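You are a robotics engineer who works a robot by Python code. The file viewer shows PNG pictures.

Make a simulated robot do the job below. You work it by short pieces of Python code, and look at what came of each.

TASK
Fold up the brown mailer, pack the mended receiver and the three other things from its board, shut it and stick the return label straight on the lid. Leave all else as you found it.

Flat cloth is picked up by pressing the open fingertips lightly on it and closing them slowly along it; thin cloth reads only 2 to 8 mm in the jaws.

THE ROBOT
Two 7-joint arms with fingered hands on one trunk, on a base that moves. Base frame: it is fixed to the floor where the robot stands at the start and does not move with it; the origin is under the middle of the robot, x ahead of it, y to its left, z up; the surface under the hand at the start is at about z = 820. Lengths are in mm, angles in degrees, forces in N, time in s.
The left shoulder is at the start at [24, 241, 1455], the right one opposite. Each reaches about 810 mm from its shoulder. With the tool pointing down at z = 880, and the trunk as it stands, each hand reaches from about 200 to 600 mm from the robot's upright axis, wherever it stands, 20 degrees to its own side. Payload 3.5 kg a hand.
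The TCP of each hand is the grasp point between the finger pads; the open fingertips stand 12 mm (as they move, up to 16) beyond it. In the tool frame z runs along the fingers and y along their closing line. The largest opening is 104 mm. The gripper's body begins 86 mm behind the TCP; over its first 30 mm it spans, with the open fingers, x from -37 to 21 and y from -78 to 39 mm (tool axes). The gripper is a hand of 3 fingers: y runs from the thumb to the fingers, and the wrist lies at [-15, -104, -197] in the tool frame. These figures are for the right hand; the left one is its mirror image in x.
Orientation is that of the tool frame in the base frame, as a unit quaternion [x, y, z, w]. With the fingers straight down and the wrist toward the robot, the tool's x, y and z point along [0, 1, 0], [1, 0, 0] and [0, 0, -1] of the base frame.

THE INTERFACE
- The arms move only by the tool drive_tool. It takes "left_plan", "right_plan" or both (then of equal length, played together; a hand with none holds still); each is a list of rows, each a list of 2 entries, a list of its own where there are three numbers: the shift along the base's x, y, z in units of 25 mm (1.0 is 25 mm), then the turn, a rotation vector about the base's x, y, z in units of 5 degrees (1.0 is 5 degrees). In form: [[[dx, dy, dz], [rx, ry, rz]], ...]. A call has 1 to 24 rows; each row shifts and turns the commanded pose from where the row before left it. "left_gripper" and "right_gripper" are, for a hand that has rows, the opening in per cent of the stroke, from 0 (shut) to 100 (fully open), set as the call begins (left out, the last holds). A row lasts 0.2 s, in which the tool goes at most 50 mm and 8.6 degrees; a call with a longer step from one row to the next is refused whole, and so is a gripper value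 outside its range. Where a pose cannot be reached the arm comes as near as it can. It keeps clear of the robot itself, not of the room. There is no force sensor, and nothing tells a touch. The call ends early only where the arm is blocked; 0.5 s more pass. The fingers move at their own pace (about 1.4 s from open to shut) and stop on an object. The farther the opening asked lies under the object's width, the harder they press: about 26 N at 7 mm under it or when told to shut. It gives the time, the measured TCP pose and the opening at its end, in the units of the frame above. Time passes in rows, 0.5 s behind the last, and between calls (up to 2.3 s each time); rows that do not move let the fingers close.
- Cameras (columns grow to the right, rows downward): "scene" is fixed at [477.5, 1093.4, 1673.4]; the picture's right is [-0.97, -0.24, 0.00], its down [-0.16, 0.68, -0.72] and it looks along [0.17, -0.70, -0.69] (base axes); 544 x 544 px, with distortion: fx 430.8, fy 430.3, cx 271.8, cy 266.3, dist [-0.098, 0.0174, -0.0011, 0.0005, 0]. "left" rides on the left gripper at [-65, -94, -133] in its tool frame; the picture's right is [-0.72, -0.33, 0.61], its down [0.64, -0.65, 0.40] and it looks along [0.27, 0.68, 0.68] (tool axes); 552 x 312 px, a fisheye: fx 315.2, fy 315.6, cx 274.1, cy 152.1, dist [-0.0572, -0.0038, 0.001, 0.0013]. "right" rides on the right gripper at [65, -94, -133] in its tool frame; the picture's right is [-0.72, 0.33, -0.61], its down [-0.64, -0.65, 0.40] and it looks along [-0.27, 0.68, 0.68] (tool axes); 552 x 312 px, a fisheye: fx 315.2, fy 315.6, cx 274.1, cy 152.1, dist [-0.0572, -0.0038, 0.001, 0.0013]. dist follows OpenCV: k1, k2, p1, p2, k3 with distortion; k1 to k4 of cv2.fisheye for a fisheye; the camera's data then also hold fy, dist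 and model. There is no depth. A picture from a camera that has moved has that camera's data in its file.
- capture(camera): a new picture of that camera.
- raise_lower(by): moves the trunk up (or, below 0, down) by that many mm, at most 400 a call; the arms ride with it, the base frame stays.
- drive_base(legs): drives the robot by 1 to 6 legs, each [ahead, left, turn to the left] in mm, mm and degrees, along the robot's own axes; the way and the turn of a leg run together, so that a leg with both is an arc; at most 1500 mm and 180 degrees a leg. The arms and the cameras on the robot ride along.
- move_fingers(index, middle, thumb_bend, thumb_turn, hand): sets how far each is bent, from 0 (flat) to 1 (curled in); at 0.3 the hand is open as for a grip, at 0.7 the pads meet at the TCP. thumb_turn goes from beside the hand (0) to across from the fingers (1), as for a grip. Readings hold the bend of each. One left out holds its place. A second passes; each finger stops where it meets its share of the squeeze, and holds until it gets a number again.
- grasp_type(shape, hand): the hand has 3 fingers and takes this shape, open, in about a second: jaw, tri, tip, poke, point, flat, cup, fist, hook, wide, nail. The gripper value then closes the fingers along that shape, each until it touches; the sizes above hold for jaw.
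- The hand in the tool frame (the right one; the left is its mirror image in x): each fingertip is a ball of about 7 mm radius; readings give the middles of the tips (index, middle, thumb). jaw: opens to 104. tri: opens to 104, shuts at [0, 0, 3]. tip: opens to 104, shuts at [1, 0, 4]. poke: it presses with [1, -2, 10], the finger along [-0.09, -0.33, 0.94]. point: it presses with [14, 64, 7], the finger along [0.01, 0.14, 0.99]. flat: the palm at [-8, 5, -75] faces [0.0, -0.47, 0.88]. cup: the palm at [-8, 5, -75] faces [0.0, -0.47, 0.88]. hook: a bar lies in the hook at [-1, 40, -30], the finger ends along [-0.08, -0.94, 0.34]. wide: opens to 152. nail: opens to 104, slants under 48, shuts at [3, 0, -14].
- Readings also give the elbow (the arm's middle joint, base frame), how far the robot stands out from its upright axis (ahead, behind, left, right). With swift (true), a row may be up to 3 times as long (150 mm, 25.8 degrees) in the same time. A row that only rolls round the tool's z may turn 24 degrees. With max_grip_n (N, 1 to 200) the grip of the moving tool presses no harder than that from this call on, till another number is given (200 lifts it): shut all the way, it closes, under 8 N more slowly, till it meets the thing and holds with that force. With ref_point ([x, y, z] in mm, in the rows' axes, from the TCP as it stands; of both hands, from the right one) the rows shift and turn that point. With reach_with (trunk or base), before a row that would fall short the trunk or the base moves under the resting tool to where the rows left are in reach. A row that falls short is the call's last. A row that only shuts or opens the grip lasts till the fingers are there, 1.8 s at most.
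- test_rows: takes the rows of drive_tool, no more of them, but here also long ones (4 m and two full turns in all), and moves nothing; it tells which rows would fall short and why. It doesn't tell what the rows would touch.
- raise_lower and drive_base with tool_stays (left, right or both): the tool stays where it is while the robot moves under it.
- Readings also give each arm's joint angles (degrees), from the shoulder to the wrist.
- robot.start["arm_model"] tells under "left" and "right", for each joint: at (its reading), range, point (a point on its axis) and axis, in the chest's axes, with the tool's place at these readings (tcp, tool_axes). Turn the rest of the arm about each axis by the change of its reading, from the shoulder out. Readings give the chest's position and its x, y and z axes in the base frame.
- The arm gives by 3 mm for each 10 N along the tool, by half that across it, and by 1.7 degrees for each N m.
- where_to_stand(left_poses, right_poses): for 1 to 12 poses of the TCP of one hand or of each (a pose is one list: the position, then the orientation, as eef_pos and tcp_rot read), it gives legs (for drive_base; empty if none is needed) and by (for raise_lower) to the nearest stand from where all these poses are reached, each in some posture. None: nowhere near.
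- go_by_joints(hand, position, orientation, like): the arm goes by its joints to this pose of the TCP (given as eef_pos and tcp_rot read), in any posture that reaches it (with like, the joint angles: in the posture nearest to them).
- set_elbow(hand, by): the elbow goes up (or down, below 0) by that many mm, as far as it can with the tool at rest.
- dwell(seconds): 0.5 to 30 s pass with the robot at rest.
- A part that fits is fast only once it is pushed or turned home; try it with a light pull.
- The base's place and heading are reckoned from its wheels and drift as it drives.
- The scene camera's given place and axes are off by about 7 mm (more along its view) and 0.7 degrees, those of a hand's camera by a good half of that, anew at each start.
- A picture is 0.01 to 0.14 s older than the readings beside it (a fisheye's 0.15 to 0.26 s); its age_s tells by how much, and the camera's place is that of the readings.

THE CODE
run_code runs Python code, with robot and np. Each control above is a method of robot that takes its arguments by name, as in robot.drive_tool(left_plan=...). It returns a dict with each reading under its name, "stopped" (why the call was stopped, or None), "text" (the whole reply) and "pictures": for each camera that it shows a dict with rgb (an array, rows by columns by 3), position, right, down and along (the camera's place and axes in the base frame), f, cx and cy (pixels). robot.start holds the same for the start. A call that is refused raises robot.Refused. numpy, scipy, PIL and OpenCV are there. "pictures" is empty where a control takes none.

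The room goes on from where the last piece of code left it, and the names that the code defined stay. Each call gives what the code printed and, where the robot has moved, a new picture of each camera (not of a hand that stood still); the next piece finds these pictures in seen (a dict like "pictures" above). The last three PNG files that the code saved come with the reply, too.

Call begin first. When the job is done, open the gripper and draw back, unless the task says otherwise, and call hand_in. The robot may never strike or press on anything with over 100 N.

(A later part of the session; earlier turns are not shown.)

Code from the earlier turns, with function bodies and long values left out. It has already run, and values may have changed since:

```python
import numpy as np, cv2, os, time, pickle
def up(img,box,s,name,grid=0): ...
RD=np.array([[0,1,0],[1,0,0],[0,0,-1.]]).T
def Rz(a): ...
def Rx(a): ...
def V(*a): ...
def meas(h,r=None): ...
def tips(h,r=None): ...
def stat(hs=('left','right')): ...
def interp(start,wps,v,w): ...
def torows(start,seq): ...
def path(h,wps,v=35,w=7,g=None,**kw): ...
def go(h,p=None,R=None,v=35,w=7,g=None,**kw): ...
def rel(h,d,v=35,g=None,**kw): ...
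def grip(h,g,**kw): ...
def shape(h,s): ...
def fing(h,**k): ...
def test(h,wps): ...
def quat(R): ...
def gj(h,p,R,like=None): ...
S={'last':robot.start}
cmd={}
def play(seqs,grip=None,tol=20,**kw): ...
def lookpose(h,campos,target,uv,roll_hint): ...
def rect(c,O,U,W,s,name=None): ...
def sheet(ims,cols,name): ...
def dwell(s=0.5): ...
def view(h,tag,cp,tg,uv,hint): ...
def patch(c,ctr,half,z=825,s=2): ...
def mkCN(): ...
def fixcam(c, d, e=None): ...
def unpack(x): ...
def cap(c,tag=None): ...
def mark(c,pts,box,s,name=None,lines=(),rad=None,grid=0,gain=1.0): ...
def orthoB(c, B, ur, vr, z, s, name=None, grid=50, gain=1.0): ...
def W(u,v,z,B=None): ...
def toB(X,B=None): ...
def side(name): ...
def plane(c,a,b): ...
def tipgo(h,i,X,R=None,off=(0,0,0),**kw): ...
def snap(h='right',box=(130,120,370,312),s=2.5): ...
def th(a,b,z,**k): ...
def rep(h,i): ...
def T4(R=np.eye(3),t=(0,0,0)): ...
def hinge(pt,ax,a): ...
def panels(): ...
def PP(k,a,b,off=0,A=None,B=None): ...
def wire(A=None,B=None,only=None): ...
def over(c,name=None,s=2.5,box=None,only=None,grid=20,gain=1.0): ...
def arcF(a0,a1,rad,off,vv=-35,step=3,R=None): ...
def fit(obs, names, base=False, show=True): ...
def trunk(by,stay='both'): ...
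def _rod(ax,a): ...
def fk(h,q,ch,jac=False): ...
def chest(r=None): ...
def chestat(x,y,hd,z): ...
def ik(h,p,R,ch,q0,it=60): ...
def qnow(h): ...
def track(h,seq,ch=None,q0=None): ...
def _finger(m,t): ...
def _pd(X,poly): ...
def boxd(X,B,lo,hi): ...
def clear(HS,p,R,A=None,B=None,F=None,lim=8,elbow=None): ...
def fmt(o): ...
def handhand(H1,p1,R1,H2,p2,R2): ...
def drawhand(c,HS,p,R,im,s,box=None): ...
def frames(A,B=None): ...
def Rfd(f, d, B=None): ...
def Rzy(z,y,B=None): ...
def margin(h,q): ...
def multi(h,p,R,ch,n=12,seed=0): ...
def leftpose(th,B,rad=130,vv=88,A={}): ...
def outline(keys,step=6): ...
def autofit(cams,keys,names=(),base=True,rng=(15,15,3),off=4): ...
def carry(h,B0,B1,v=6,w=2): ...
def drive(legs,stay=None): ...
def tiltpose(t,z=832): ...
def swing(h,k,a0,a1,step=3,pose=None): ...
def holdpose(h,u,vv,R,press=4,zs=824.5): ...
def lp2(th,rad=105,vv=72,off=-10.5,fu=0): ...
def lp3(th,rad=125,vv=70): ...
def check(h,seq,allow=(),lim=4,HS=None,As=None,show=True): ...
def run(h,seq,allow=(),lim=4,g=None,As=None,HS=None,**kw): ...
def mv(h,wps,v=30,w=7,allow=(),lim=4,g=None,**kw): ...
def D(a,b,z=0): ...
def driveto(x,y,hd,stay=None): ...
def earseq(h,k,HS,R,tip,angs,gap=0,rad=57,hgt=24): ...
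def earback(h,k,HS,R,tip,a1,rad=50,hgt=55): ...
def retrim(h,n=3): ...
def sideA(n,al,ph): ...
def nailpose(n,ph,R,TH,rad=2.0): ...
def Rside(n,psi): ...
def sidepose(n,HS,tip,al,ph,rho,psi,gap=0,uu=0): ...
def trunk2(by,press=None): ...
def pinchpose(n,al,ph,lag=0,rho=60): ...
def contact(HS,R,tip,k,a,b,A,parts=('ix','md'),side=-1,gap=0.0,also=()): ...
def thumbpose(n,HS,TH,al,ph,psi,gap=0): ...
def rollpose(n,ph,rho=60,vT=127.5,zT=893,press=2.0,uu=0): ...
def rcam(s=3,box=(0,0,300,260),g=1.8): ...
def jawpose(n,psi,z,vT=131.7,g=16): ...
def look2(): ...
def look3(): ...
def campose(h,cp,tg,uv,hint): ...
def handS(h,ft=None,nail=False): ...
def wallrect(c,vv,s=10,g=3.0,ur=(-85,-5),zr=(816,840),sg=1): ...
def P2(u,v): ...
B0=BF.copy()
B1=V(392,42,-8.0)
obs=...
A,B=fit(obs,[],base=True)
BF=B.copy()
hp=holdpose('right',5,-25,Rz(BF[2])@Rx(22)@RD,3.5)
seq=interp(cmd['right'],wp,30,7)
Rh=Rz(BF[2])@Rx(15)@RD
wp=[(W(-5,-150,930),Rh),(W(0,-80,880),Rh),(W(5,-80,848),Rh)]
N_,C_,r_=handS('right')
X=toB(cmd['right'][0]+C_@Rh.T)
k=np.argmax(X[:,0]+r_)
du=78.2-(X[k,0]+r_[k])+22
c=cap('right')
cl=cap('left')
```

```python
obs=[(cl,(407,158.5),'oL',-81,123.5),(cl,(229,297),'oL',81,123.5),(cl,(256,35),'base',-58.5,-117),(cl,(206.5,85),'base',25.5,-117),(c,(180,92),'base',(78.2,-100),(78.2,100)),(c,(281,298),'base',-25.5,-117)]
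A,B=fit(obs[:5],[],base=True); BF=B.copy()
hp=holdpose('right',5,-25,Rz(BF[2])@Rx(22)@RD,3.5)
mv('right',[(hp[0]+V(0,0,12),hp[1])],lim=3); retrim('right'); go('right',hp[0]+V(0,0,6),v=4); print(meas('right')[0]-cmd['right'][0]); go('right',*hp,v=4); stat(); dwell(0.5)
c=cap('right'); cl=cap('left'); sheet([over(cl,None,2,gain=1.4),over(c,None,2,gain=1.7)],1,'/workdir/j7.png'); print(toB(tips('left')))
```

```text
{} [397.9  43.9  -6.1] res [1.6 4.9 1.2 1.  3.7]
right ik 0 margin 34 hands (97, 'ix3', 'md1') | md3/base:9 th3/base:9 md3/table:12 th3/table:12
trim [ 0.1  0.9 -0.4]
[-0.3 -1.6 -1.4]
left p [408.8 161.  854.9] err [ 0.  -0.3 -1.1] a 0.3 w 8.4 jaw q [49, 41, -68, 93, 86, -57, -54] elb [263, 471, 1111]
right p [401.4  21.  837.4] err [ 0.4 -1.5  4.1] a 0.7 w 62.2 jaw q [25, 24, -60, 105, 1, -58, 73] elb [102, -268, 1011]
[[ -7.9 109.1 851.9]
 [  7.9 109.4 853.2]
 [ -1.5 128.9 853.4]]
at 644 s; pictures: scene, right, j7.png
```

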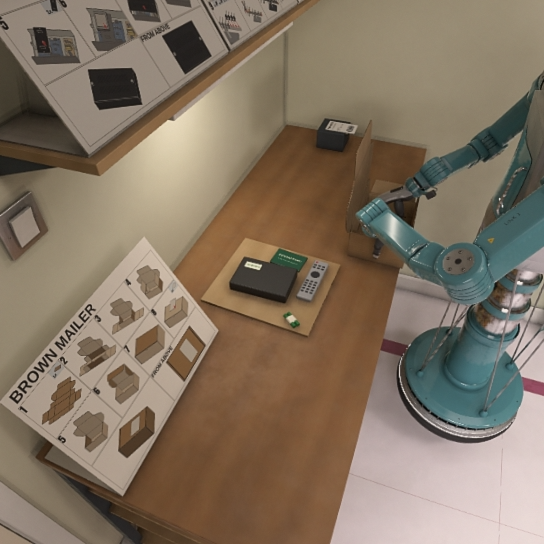

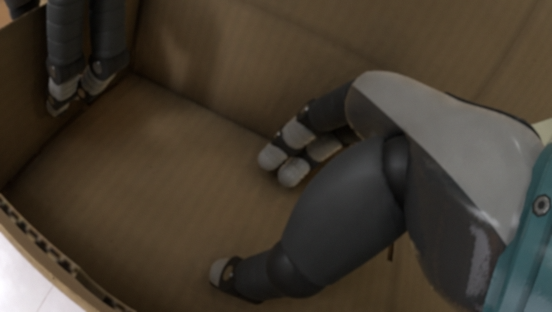

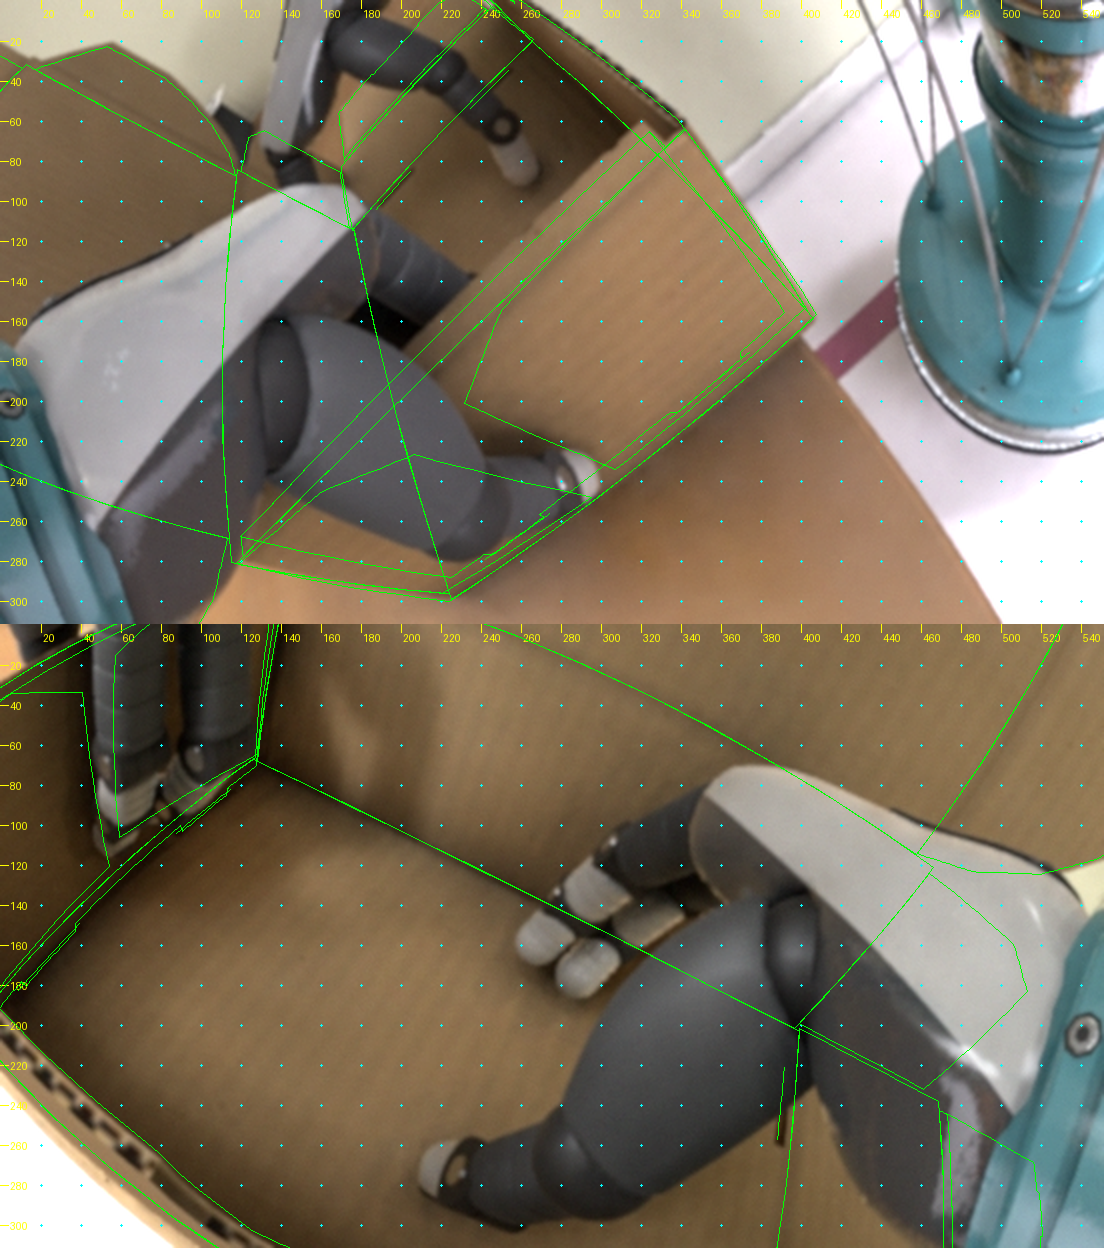

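```python
def rv(): return up(np.clip(cap('right')['rgb']*2.6,0,255),(0,30,180,210),3,None)
dwell(30); dwell(30); ims=[rv()]; print(toB(tips('left')).round(1).tolist())
for b in (0.66,0.62,0.55):
    fing('left',index=b,middle=b); dwell(0.5); print(b,toB(tips('left')).round(1).tolist()); ims.append(rv())
sheet(ims,2,'/workdir/k1.png')
```

```text
[[-9.0, 111.0, 851.8], [7.9, 110.5, 853.5], [-2.7, 129.7, 853.4]]
0.66 [[-7.7, 107.9, 852.2], [8.8, 105.0, 853.8], [-0.0, 132.1, 853.1]]
0.62 [[-7.9, 99.7, 852.2], [8.9, 99.9, 851.6], [0.7, 132.6, 851.6]]
0.55 [[-7.9, 90.8, 851.5], [9.3, 91.3, 852.1], [1.4, 133.0, 851.7]]
at 710 s; pictures: scene, left, k1.png
```

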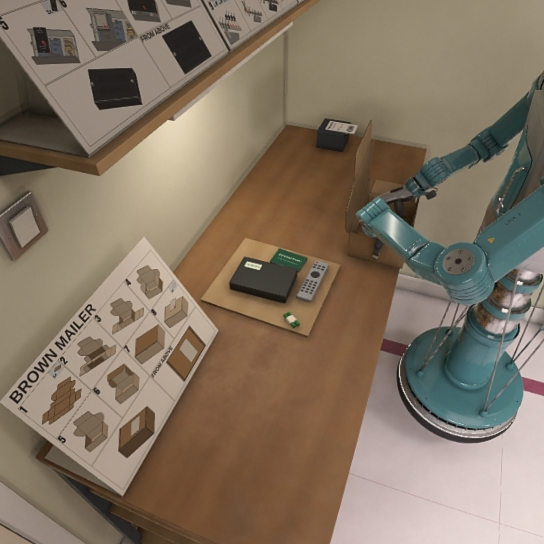

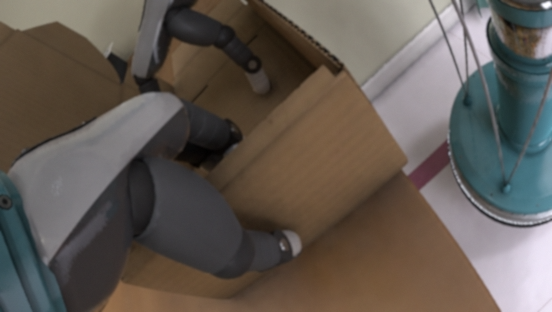

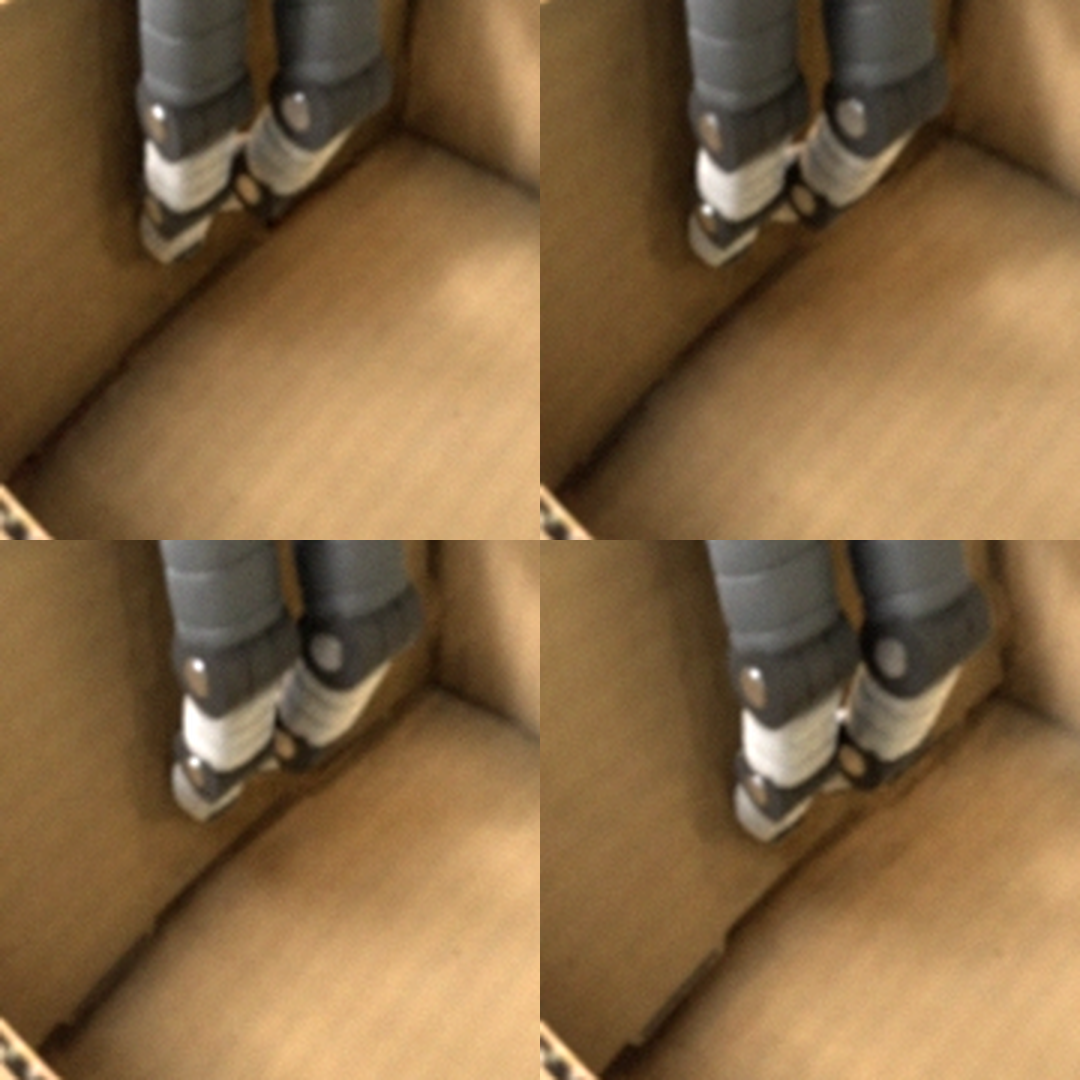

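```python
grip('left',26)
mv('left',[(W(-38,118.5,856),Rside('L',8))],v=8,w=3,allow=('iL','oL','eFL','eBL','sL'),lim=2); print(toB(tips('left')).round(1).tolist())
grip('left',14,max_grip_n=6); print(toB(tips('left')).round(1).tolist())
mv('right',[(cmd['right'][0]+V(0,0,25),None),(W(0,-30,900),None)],allow=('base',),lim=2); shape('right','poke'); print(S['last']['right_fingertips'])
HR=handS('right'); ft=np.array(S['last']['right_fingertips']); PK=ft[0].copy()
for psi in (20,30,40):
  for yaw in (0,-15,-30,-45):
    R=Rz(yaw)@Rside('R',psi); p=W(22,116,921)-R@PK
    q,e,P=ik('right',p,R,chest(),qnow('right'))
    print(psi,yaw,'e %.0f m %.0f'%(e,margin('right',q)),handhand(HR,p,R,handS('left'),*meas('left')),fmt(clear(HR,p,R,lim=20,elbow=P[3]))[:110])
```

```text
left ik 0 margin 44 hands (92, 'ix1', 'th2') | th3/oL:2 th3/eFL:3 th3/eBL:7 th2/oL:8 th2/eFL:10 th3/iL:11 th1/oL:12
[[-44.1, 97.8, 856.8], [-27.0, 98.3, 855.1], [-36.3, 133.0, 850.7]]
[[-42.9, 102.5, 854.2], [-26.4, 101.4, 855.4], [-37.2, 132.1, 851.8]]
right ik 0 margin 27 hands (95, 'th2', 'md1') | 
[[2.3, 2.7, 3.6], [-9.7, -3.7, -42.1], [11.1, 1.4, -37.4]]
20 0 e 0 m 35 (18, 'th3', 'palm') wrist/tuck:-3 wrist/lid:-2 ix3/sL:0 ix3/iL:1 ix3/oL:5 ix3/eBL:10 arm/tuck:13 arm/lid:14 ix2/sL:17
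20 -15 e 0 m 38 (13, 'th2', 'palm') ix3/sL:0 ix3/iL:1 ix3/oL:5 ix3/eBL:10 ix2/sL:17 ix2/iL:18 ix2/oL:20
20 -30 e 0 m 39 (4, 'th2', 'palm') ix3/sL:0 ix3/iL:1 ix3/oL:5 ix3/eBL:10 ix2/sL:17 ix2/iL:19 ix2/oL:19
20 -45 e 0 m 35 (-4, 'th2', 'palm') ix3/sL:0 ix3/iL:1 ix3/oL:5 ix3/eBL:10 ix2/sL:17 ix2/iL:19 ix2/oL:19
30 0 e 0 m 11 (18, 'th3', 'palm') wrist/lid:-5 ix3/sL:0 ix3/iL:1 wrist/tuck:1 ix3/oL:5 wrist/dR:6 ix3/eBL:10 arm/lid:11 ix2/sL:17
30 -15 e 0 m 41 (12, 'th3', 'palm') ix3/sL:0 ix3/iL:1 ix3/oL:5 ix3/eBL:10 ix2/sL:17 ix2/iL:18
30 -30 e 0 m 42 (2, 'th2', 'palm') ix3/sL:0 ix3/iL:1 ix3/oL:5 ix3/eBL:10 ix2/sL:17 ix2/iL:18
30 -45 e 0 m 38 (-9, 'th2', 'palm') ix3/sL:0 ix3/iL:1 ix3/oL:5 ix3/eBL:10 ix2/sL:17 ix2/iL:18 ix2/oL:20
40 0 e 0 m 29 (19, 'th3', 'palm') wrist/lid:-7 wrist/dR:-4 ix3/sL:0 ix3/iL:1 ix3/oL:5 arm/lid:9 ix3/eBL:10 arm/dR:12 ix2/sL:17
40 -15 e 0 m 43 (11, 'th3', 'palm') ix3/sL:0 ix3/iL:1 ix3/oL:5 ix3/eBL:10 ix2/sL:17 ix2/iL:18
40 -30 e 0 m 44 (0, 'th2', 'md1') ix3/sL:0 ix3/iL:1 ix3/oL:5 ix3/eBL:10 ix2/sL:17 ix2/iL:18
40 -45 e 0 m 39 (-12, 'th2', 'md1') ix3/sL:0 ix3/iL:1 ix3/oL:5 ix3/eBL:10 ix2/sL:17 ix2/iL:18
at 716 s; pictures: scene, right, left
```

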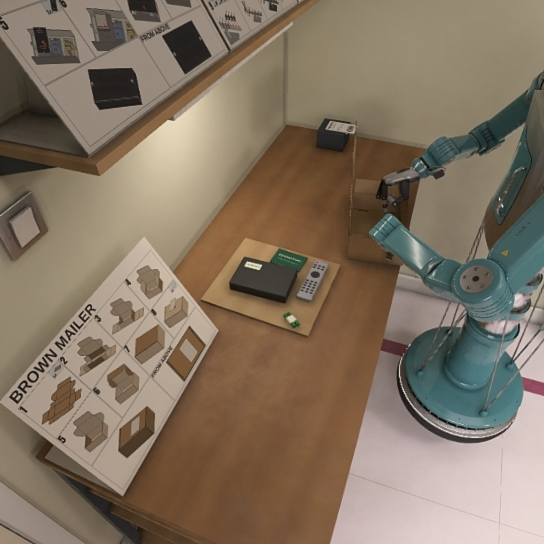

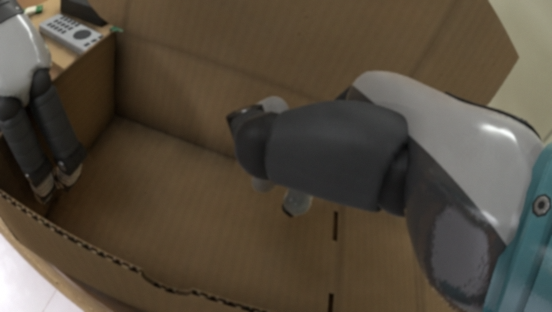

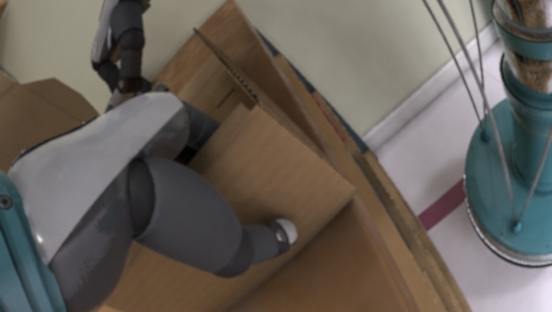

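```python
c=cap('right'); cl=cap('left')
obs=[(c,(335,212),'base',58.5,-117),(c,(335,240.5),'base',25.5,-117),(c,(331,294),'base',-25.5,-117),(cl,(355,191),'oL',-81,123.5),(c,(170,134),'base',(78.2,-100),(78.2,100))]
A,B=fit(obs,[],base=True); BF=B.copy()
sheet([over(cl,None,2.3,gain=1.4),over(c,None,2.3,gain=1.7)],1,'/workdir/k2.png'); print(toB(tips('left')))
```

```text
{} [417.3  43.9   2.5] res [1.6 0.6 0.6 0.6 0.5]
[[-47.6 109.2 854.9]
 [-30.8 105.8 855.4]
 [-38.5 131.5 854.1]]
at 716 s; pictures: k2.png
```

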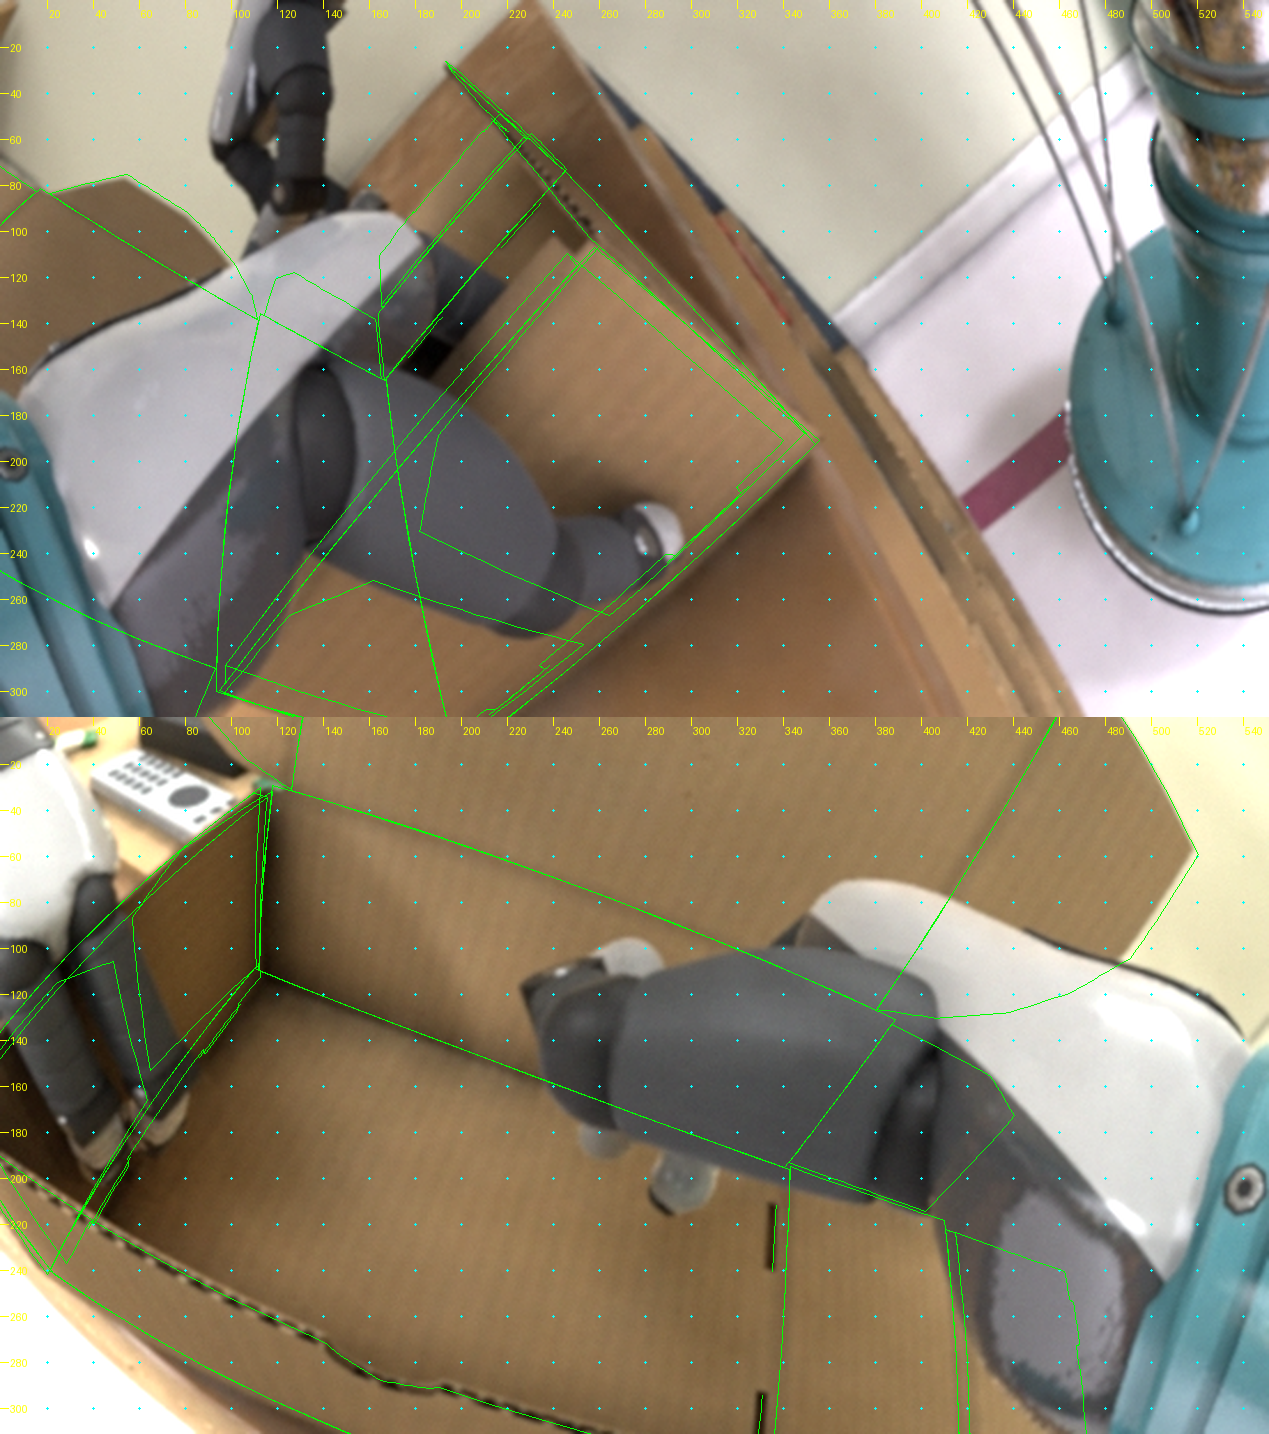

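```python
R=Rz(-18)@Rside('R',30); pk=lambda z,u=22,v=116.5:(W(u,v,z)-R@PK,R)
mv('right',[(pk(945)[0]+D(0,-70),R),pk(940),pk(930)],v=20,lim=3); retrim('right'); go('right',*pk(928),v=3); dwell(0.6)
def lv(): return up(np.clip(cap('left')['rgb']*1.6,0,255),(215,75,285,145),7,None)
ims=[lv()]; rims=[up(np.clip(cap('right')['rgb']*1.8,0,255),None,2,None)]
for z in (924,921,918,915,912):
    go('right',*pk(z),v=3); dwell(0.5); e=meas('right')[0]-cmd['right'][0]; print(z,'err',e,toB(tips('right'))[0],'L',toB(tips('left')).round(1).tolist()); ims.append(lv())
    if e[2]>6: break
rims.append(up(np.clip(cap('right')['rgb']*1.8,0,255),None,2,None))
sheet(ims,3,'/workdir/k3.png'); sheet(rims,1,'/workdir/k4.png')
```

```text
right ik 0 margin 18 hands (18, 'th2', 'palm') | ix3/sL:9 ix3/iL:10 ix3/oL:12
trim [-0.8 -0.3  0.3]
924 err [ 0.9  2.  -0.3] [ 22.9 115.6 923.5] L [[-47.6, 107.9, 855.4], [-31.0, 106.0, 855.0], [-37.7, 134.5, 851.4]]
921 err [-0.4  1.1 -0.2] [ 21.6 114.7 920.6] L [[-47.6, 107.9, 855.4], [-31.0, 106.0, 855.0], [-37.7, 134.5, 851.4]]
918 err [1.  1.  2.5] [ 23.  114.6 920.3] L [[-47.8, 107.8, 855.5], [-31.2, 105.9, 855.1], [-37.9, 134.4, 851.5]]
915 err [0.8 0.6 4.8] [ 23.  115.8 920.2] L [[-47.9, 107.8, 855.5], [-31.3, 105.9, 855.1], [-38.0, 134.4, 851.5]]
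912 err [0.9 0.8 7. ] [ 22.4 115.5 918.7] L [[-48.7, 107.2, 854.9], [-32.1, 105.3, 854.5], [-38.9, 133.8, 850.9]]
at 729 s; pictures: scene, right, left, k3.png, k4.png
```

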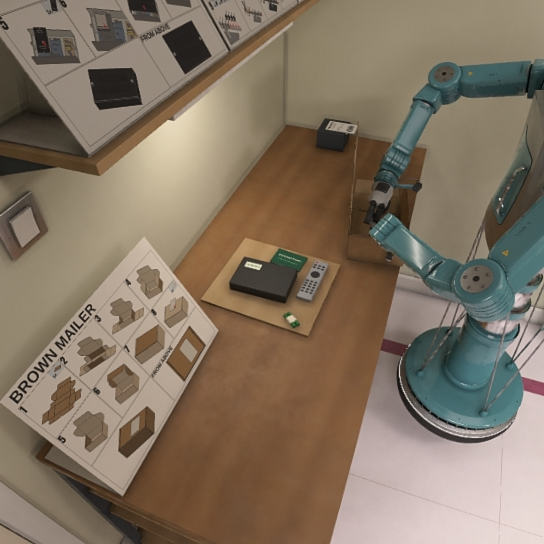

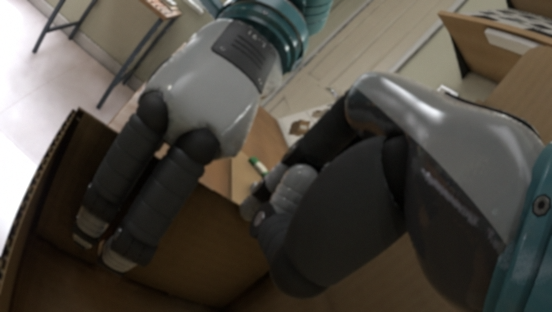

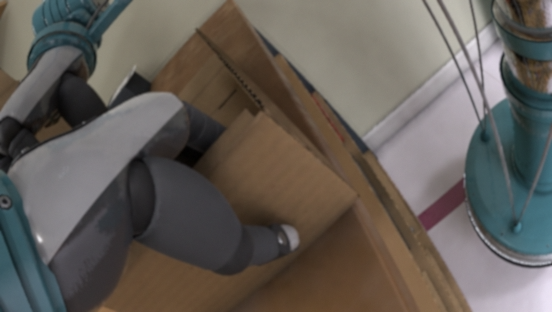

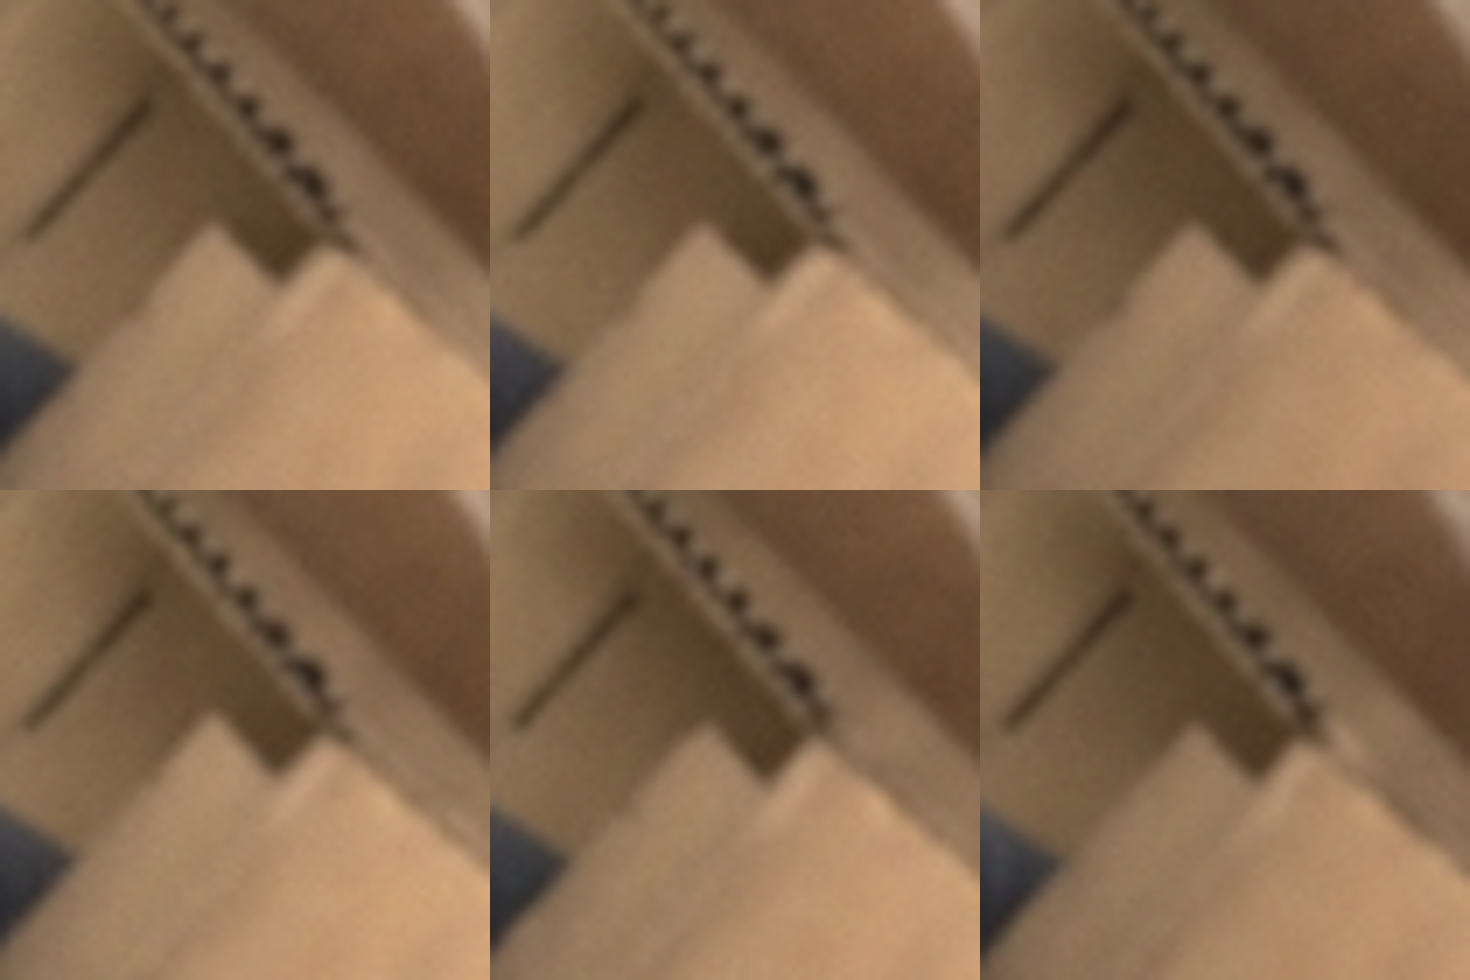

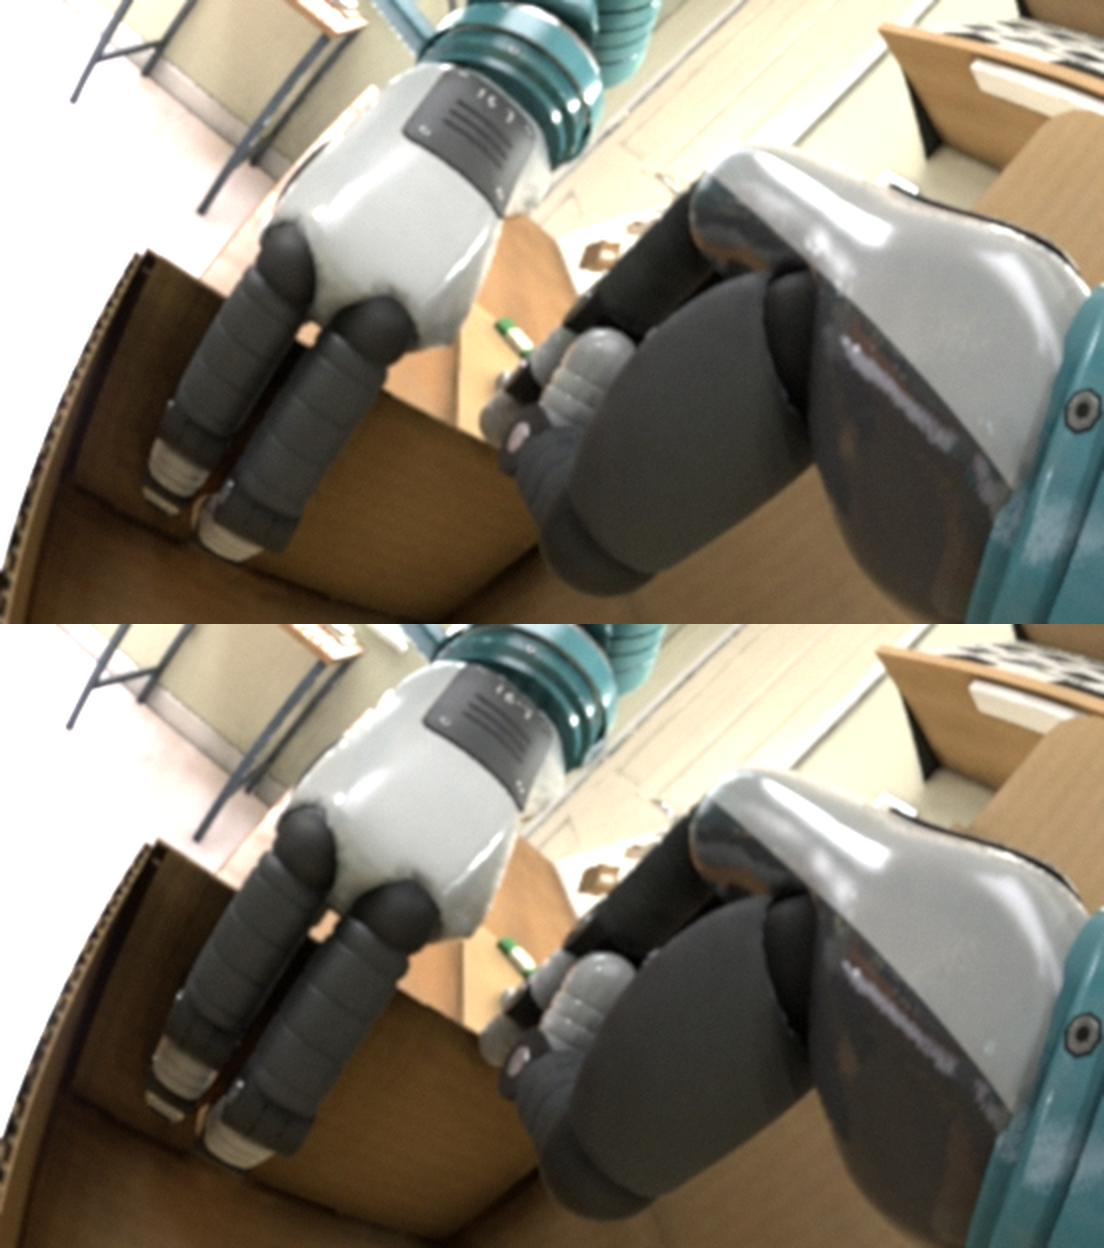

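```python
def rv2(): return up(np.clip(cap('right')['rgb']*3.2,0,255),(20,180,240,312),3.5,None)
ims=[lv()]; rims=[rv2()]
for g in (9,5,0):
    grip('left',g,max_grip_n=25); dwell(0.8); print(g,'R',toB(tips('right'))[0],'L',toB(tips('left')).round(1).tolist()); ims.append(lv()); rims.append(rv2())
for g in (12,26):
    grip('left',g); dwell(0.8); print(g,'R',toB(tips('right'))[0],'L',toB(tips('left')).round(1).tolist()); ims.append(lv()); rims.append(rv2())
sheet(ims,3,'/workdir/k5.png'); sheet(rims,2,'/workdir/k6.png')
```

```text
9 R [ 22.1 114.4 918.2] L [[-45.7, 111.9, 853.8], [-30.3, 110.5, 854.4], [-37.0, 132.4, 852.3]]
5 R [ 22.  115.9 918.1] L [[-44.6, 111.6, 853.7], [-28.6, 111.0, 854.6], [-36.9, 129.8, 852.2]]
0 R [ 22.  117.1 918.4] L [[-45.9, 112.8, 853.7], [-29.5, 112.7, 854.4], [-37.4, 131.7, 852.5]]
12 R [ 21.4 114.6 917.5] L [[-47.2, 108.5, 852.8], [-30.4, 110.3, 854.3], [-38.2, 131.9, 850.4]]
26 R [ 21.7 115.6 917.9] L [[-47.3, 103.9, 854.2], [-30.3, 100.5, 855.3], [-34.8, 142.7, 849.9]]
at 737 s; pictures: scene, left, k5.png, k6.png
```

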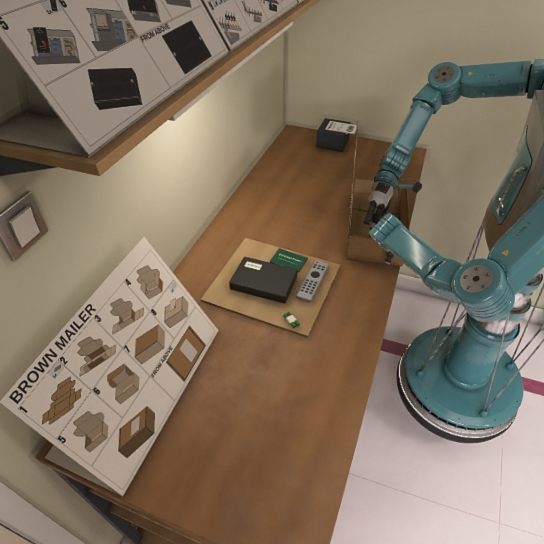

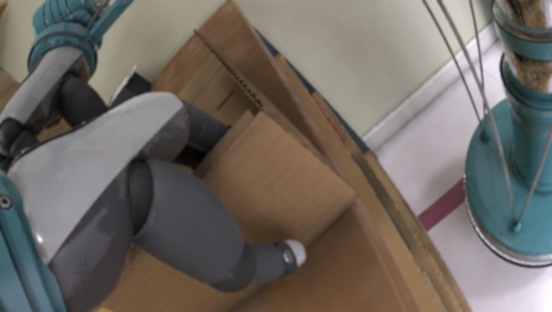

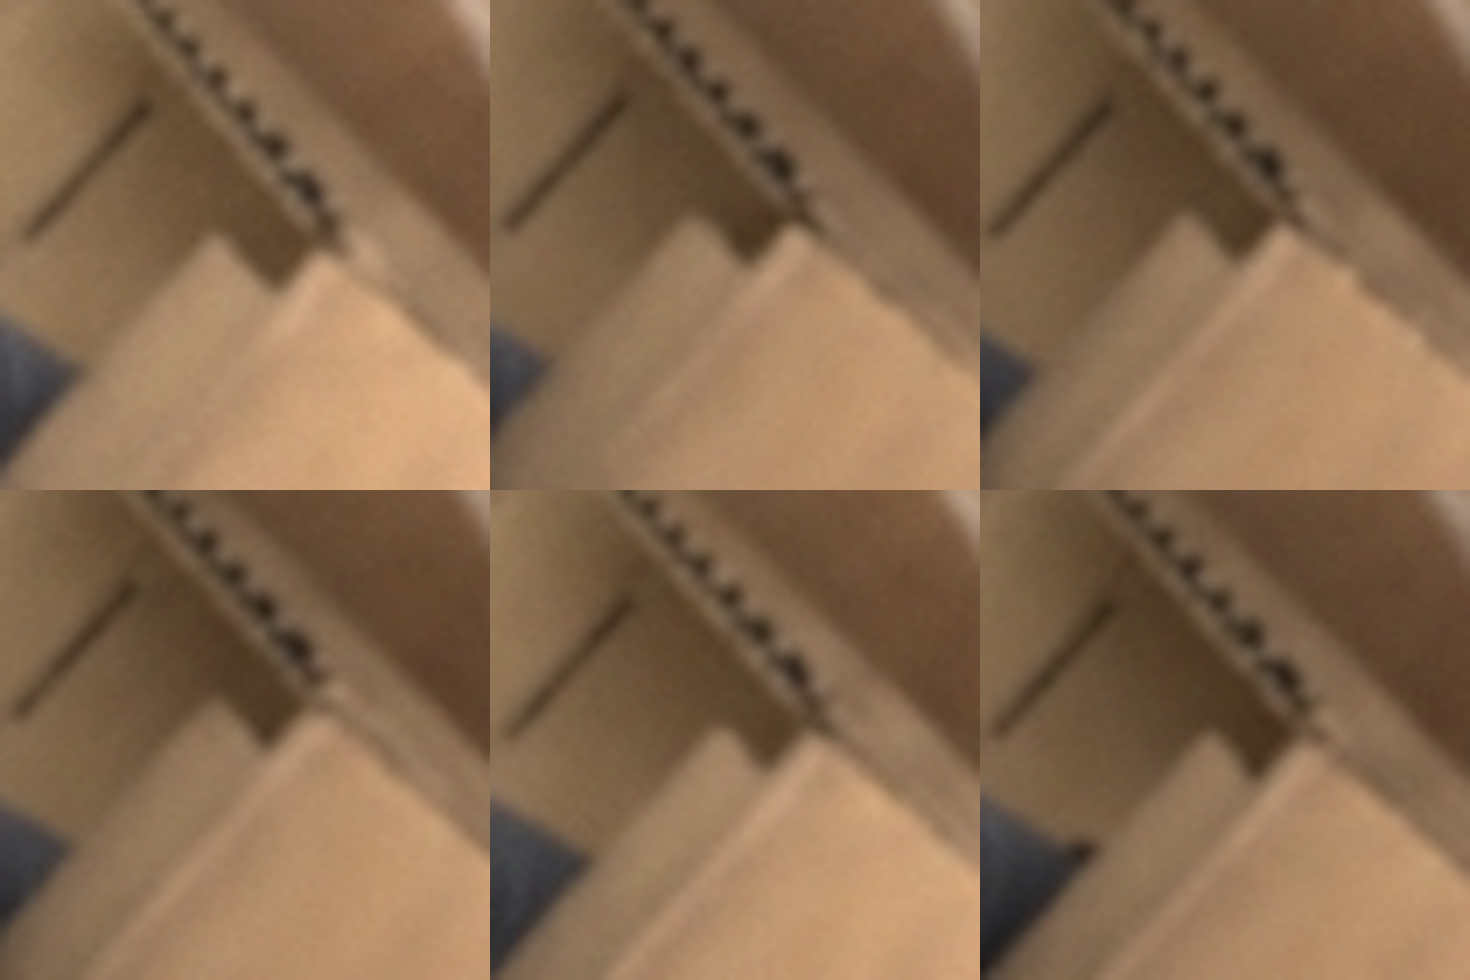

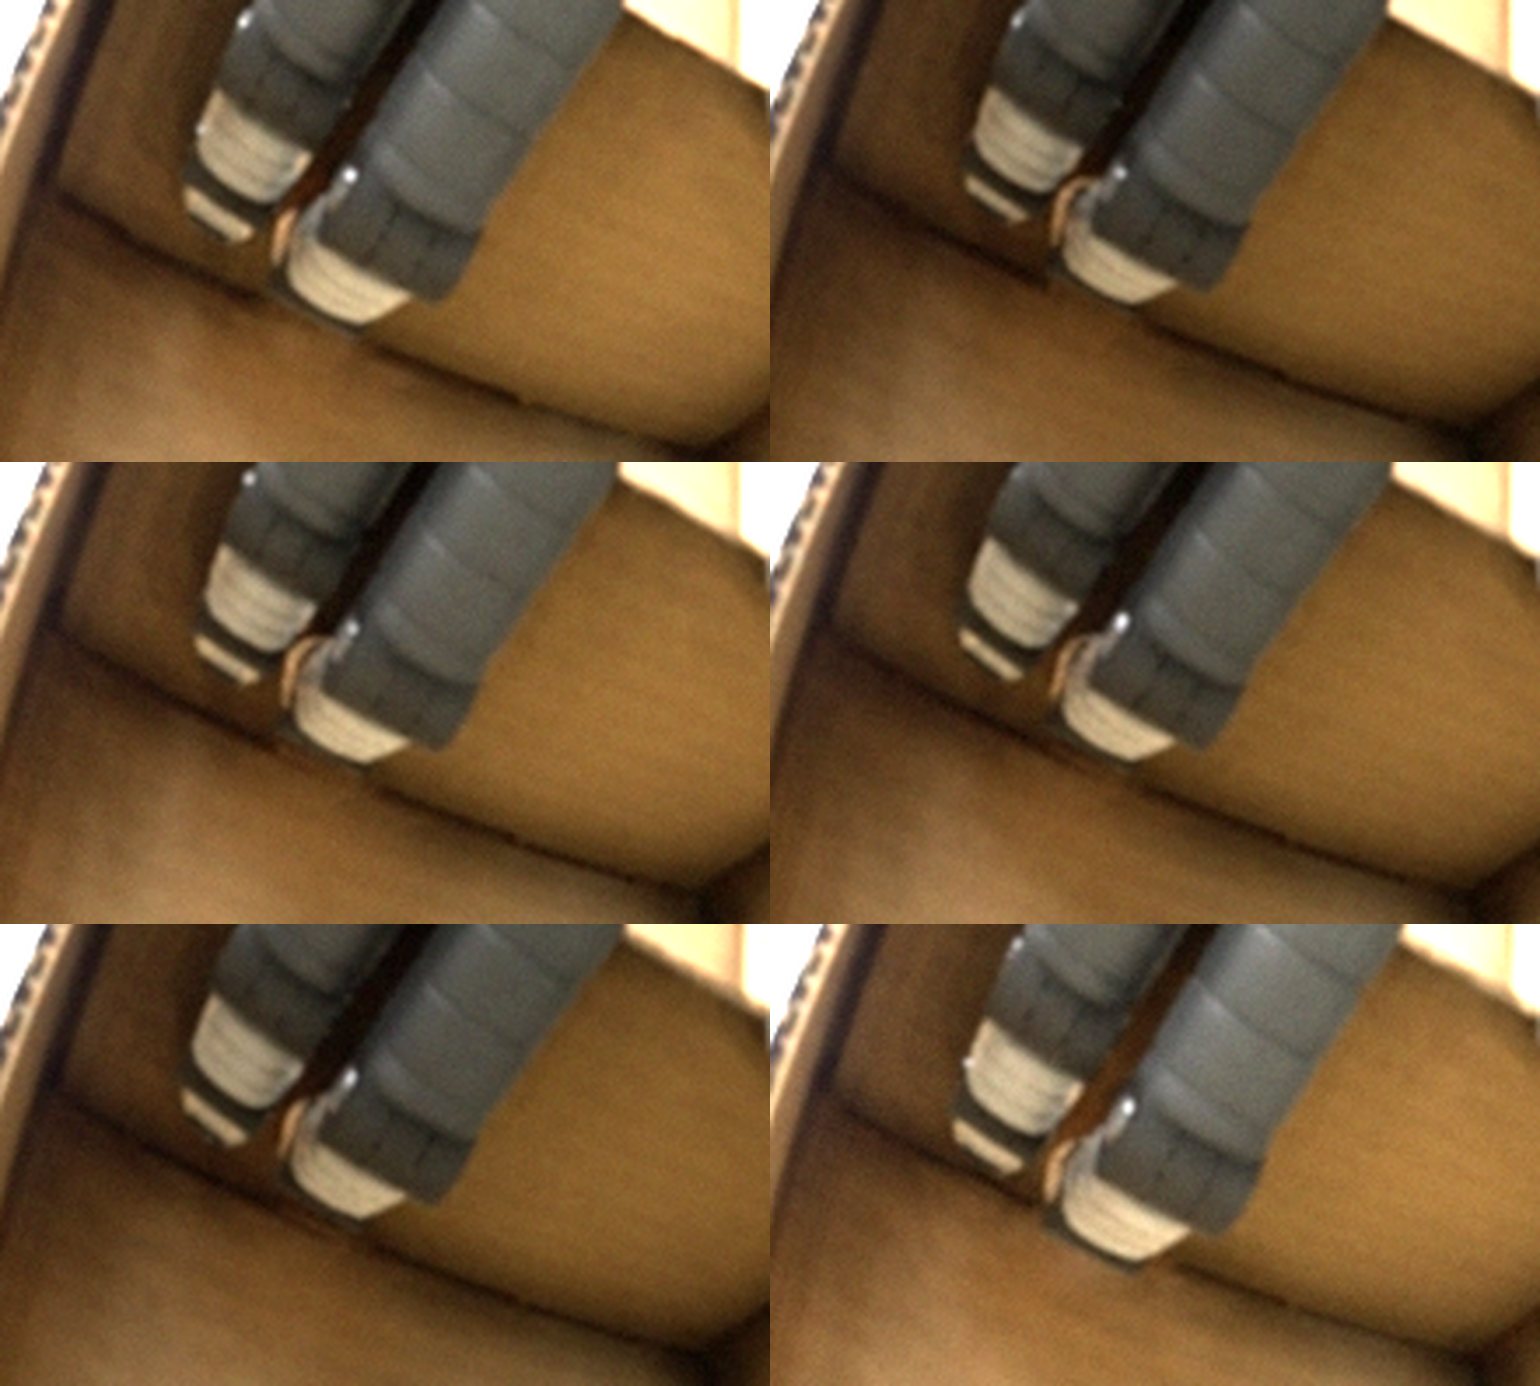

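```python
ims=[];rims=[]
grip('left',40); dwell(0.5); ims.append(lv()); rims.append(rv2())
go('right',*pk(919),v=3); dwell(0.5); ims.append(lv()); rims.append(rv2())
go('right',*pk(930),v=3); dwell(2); ims.append(lv()); rims.append(rv2()); print(toB(tips('left')).round(1).tolist())
sheet(ims,3,'/workdir/k7.png'); sheet(rims,2,'/workdir/k8.png')
```

```text
[[-48.1, 95.9, 854.8], [-30.9, 94.4, 856.0], [-33.8, 150.6, 848.7]]
at 742 s; pictures: scene, right, left, k7.png, k8.png
```

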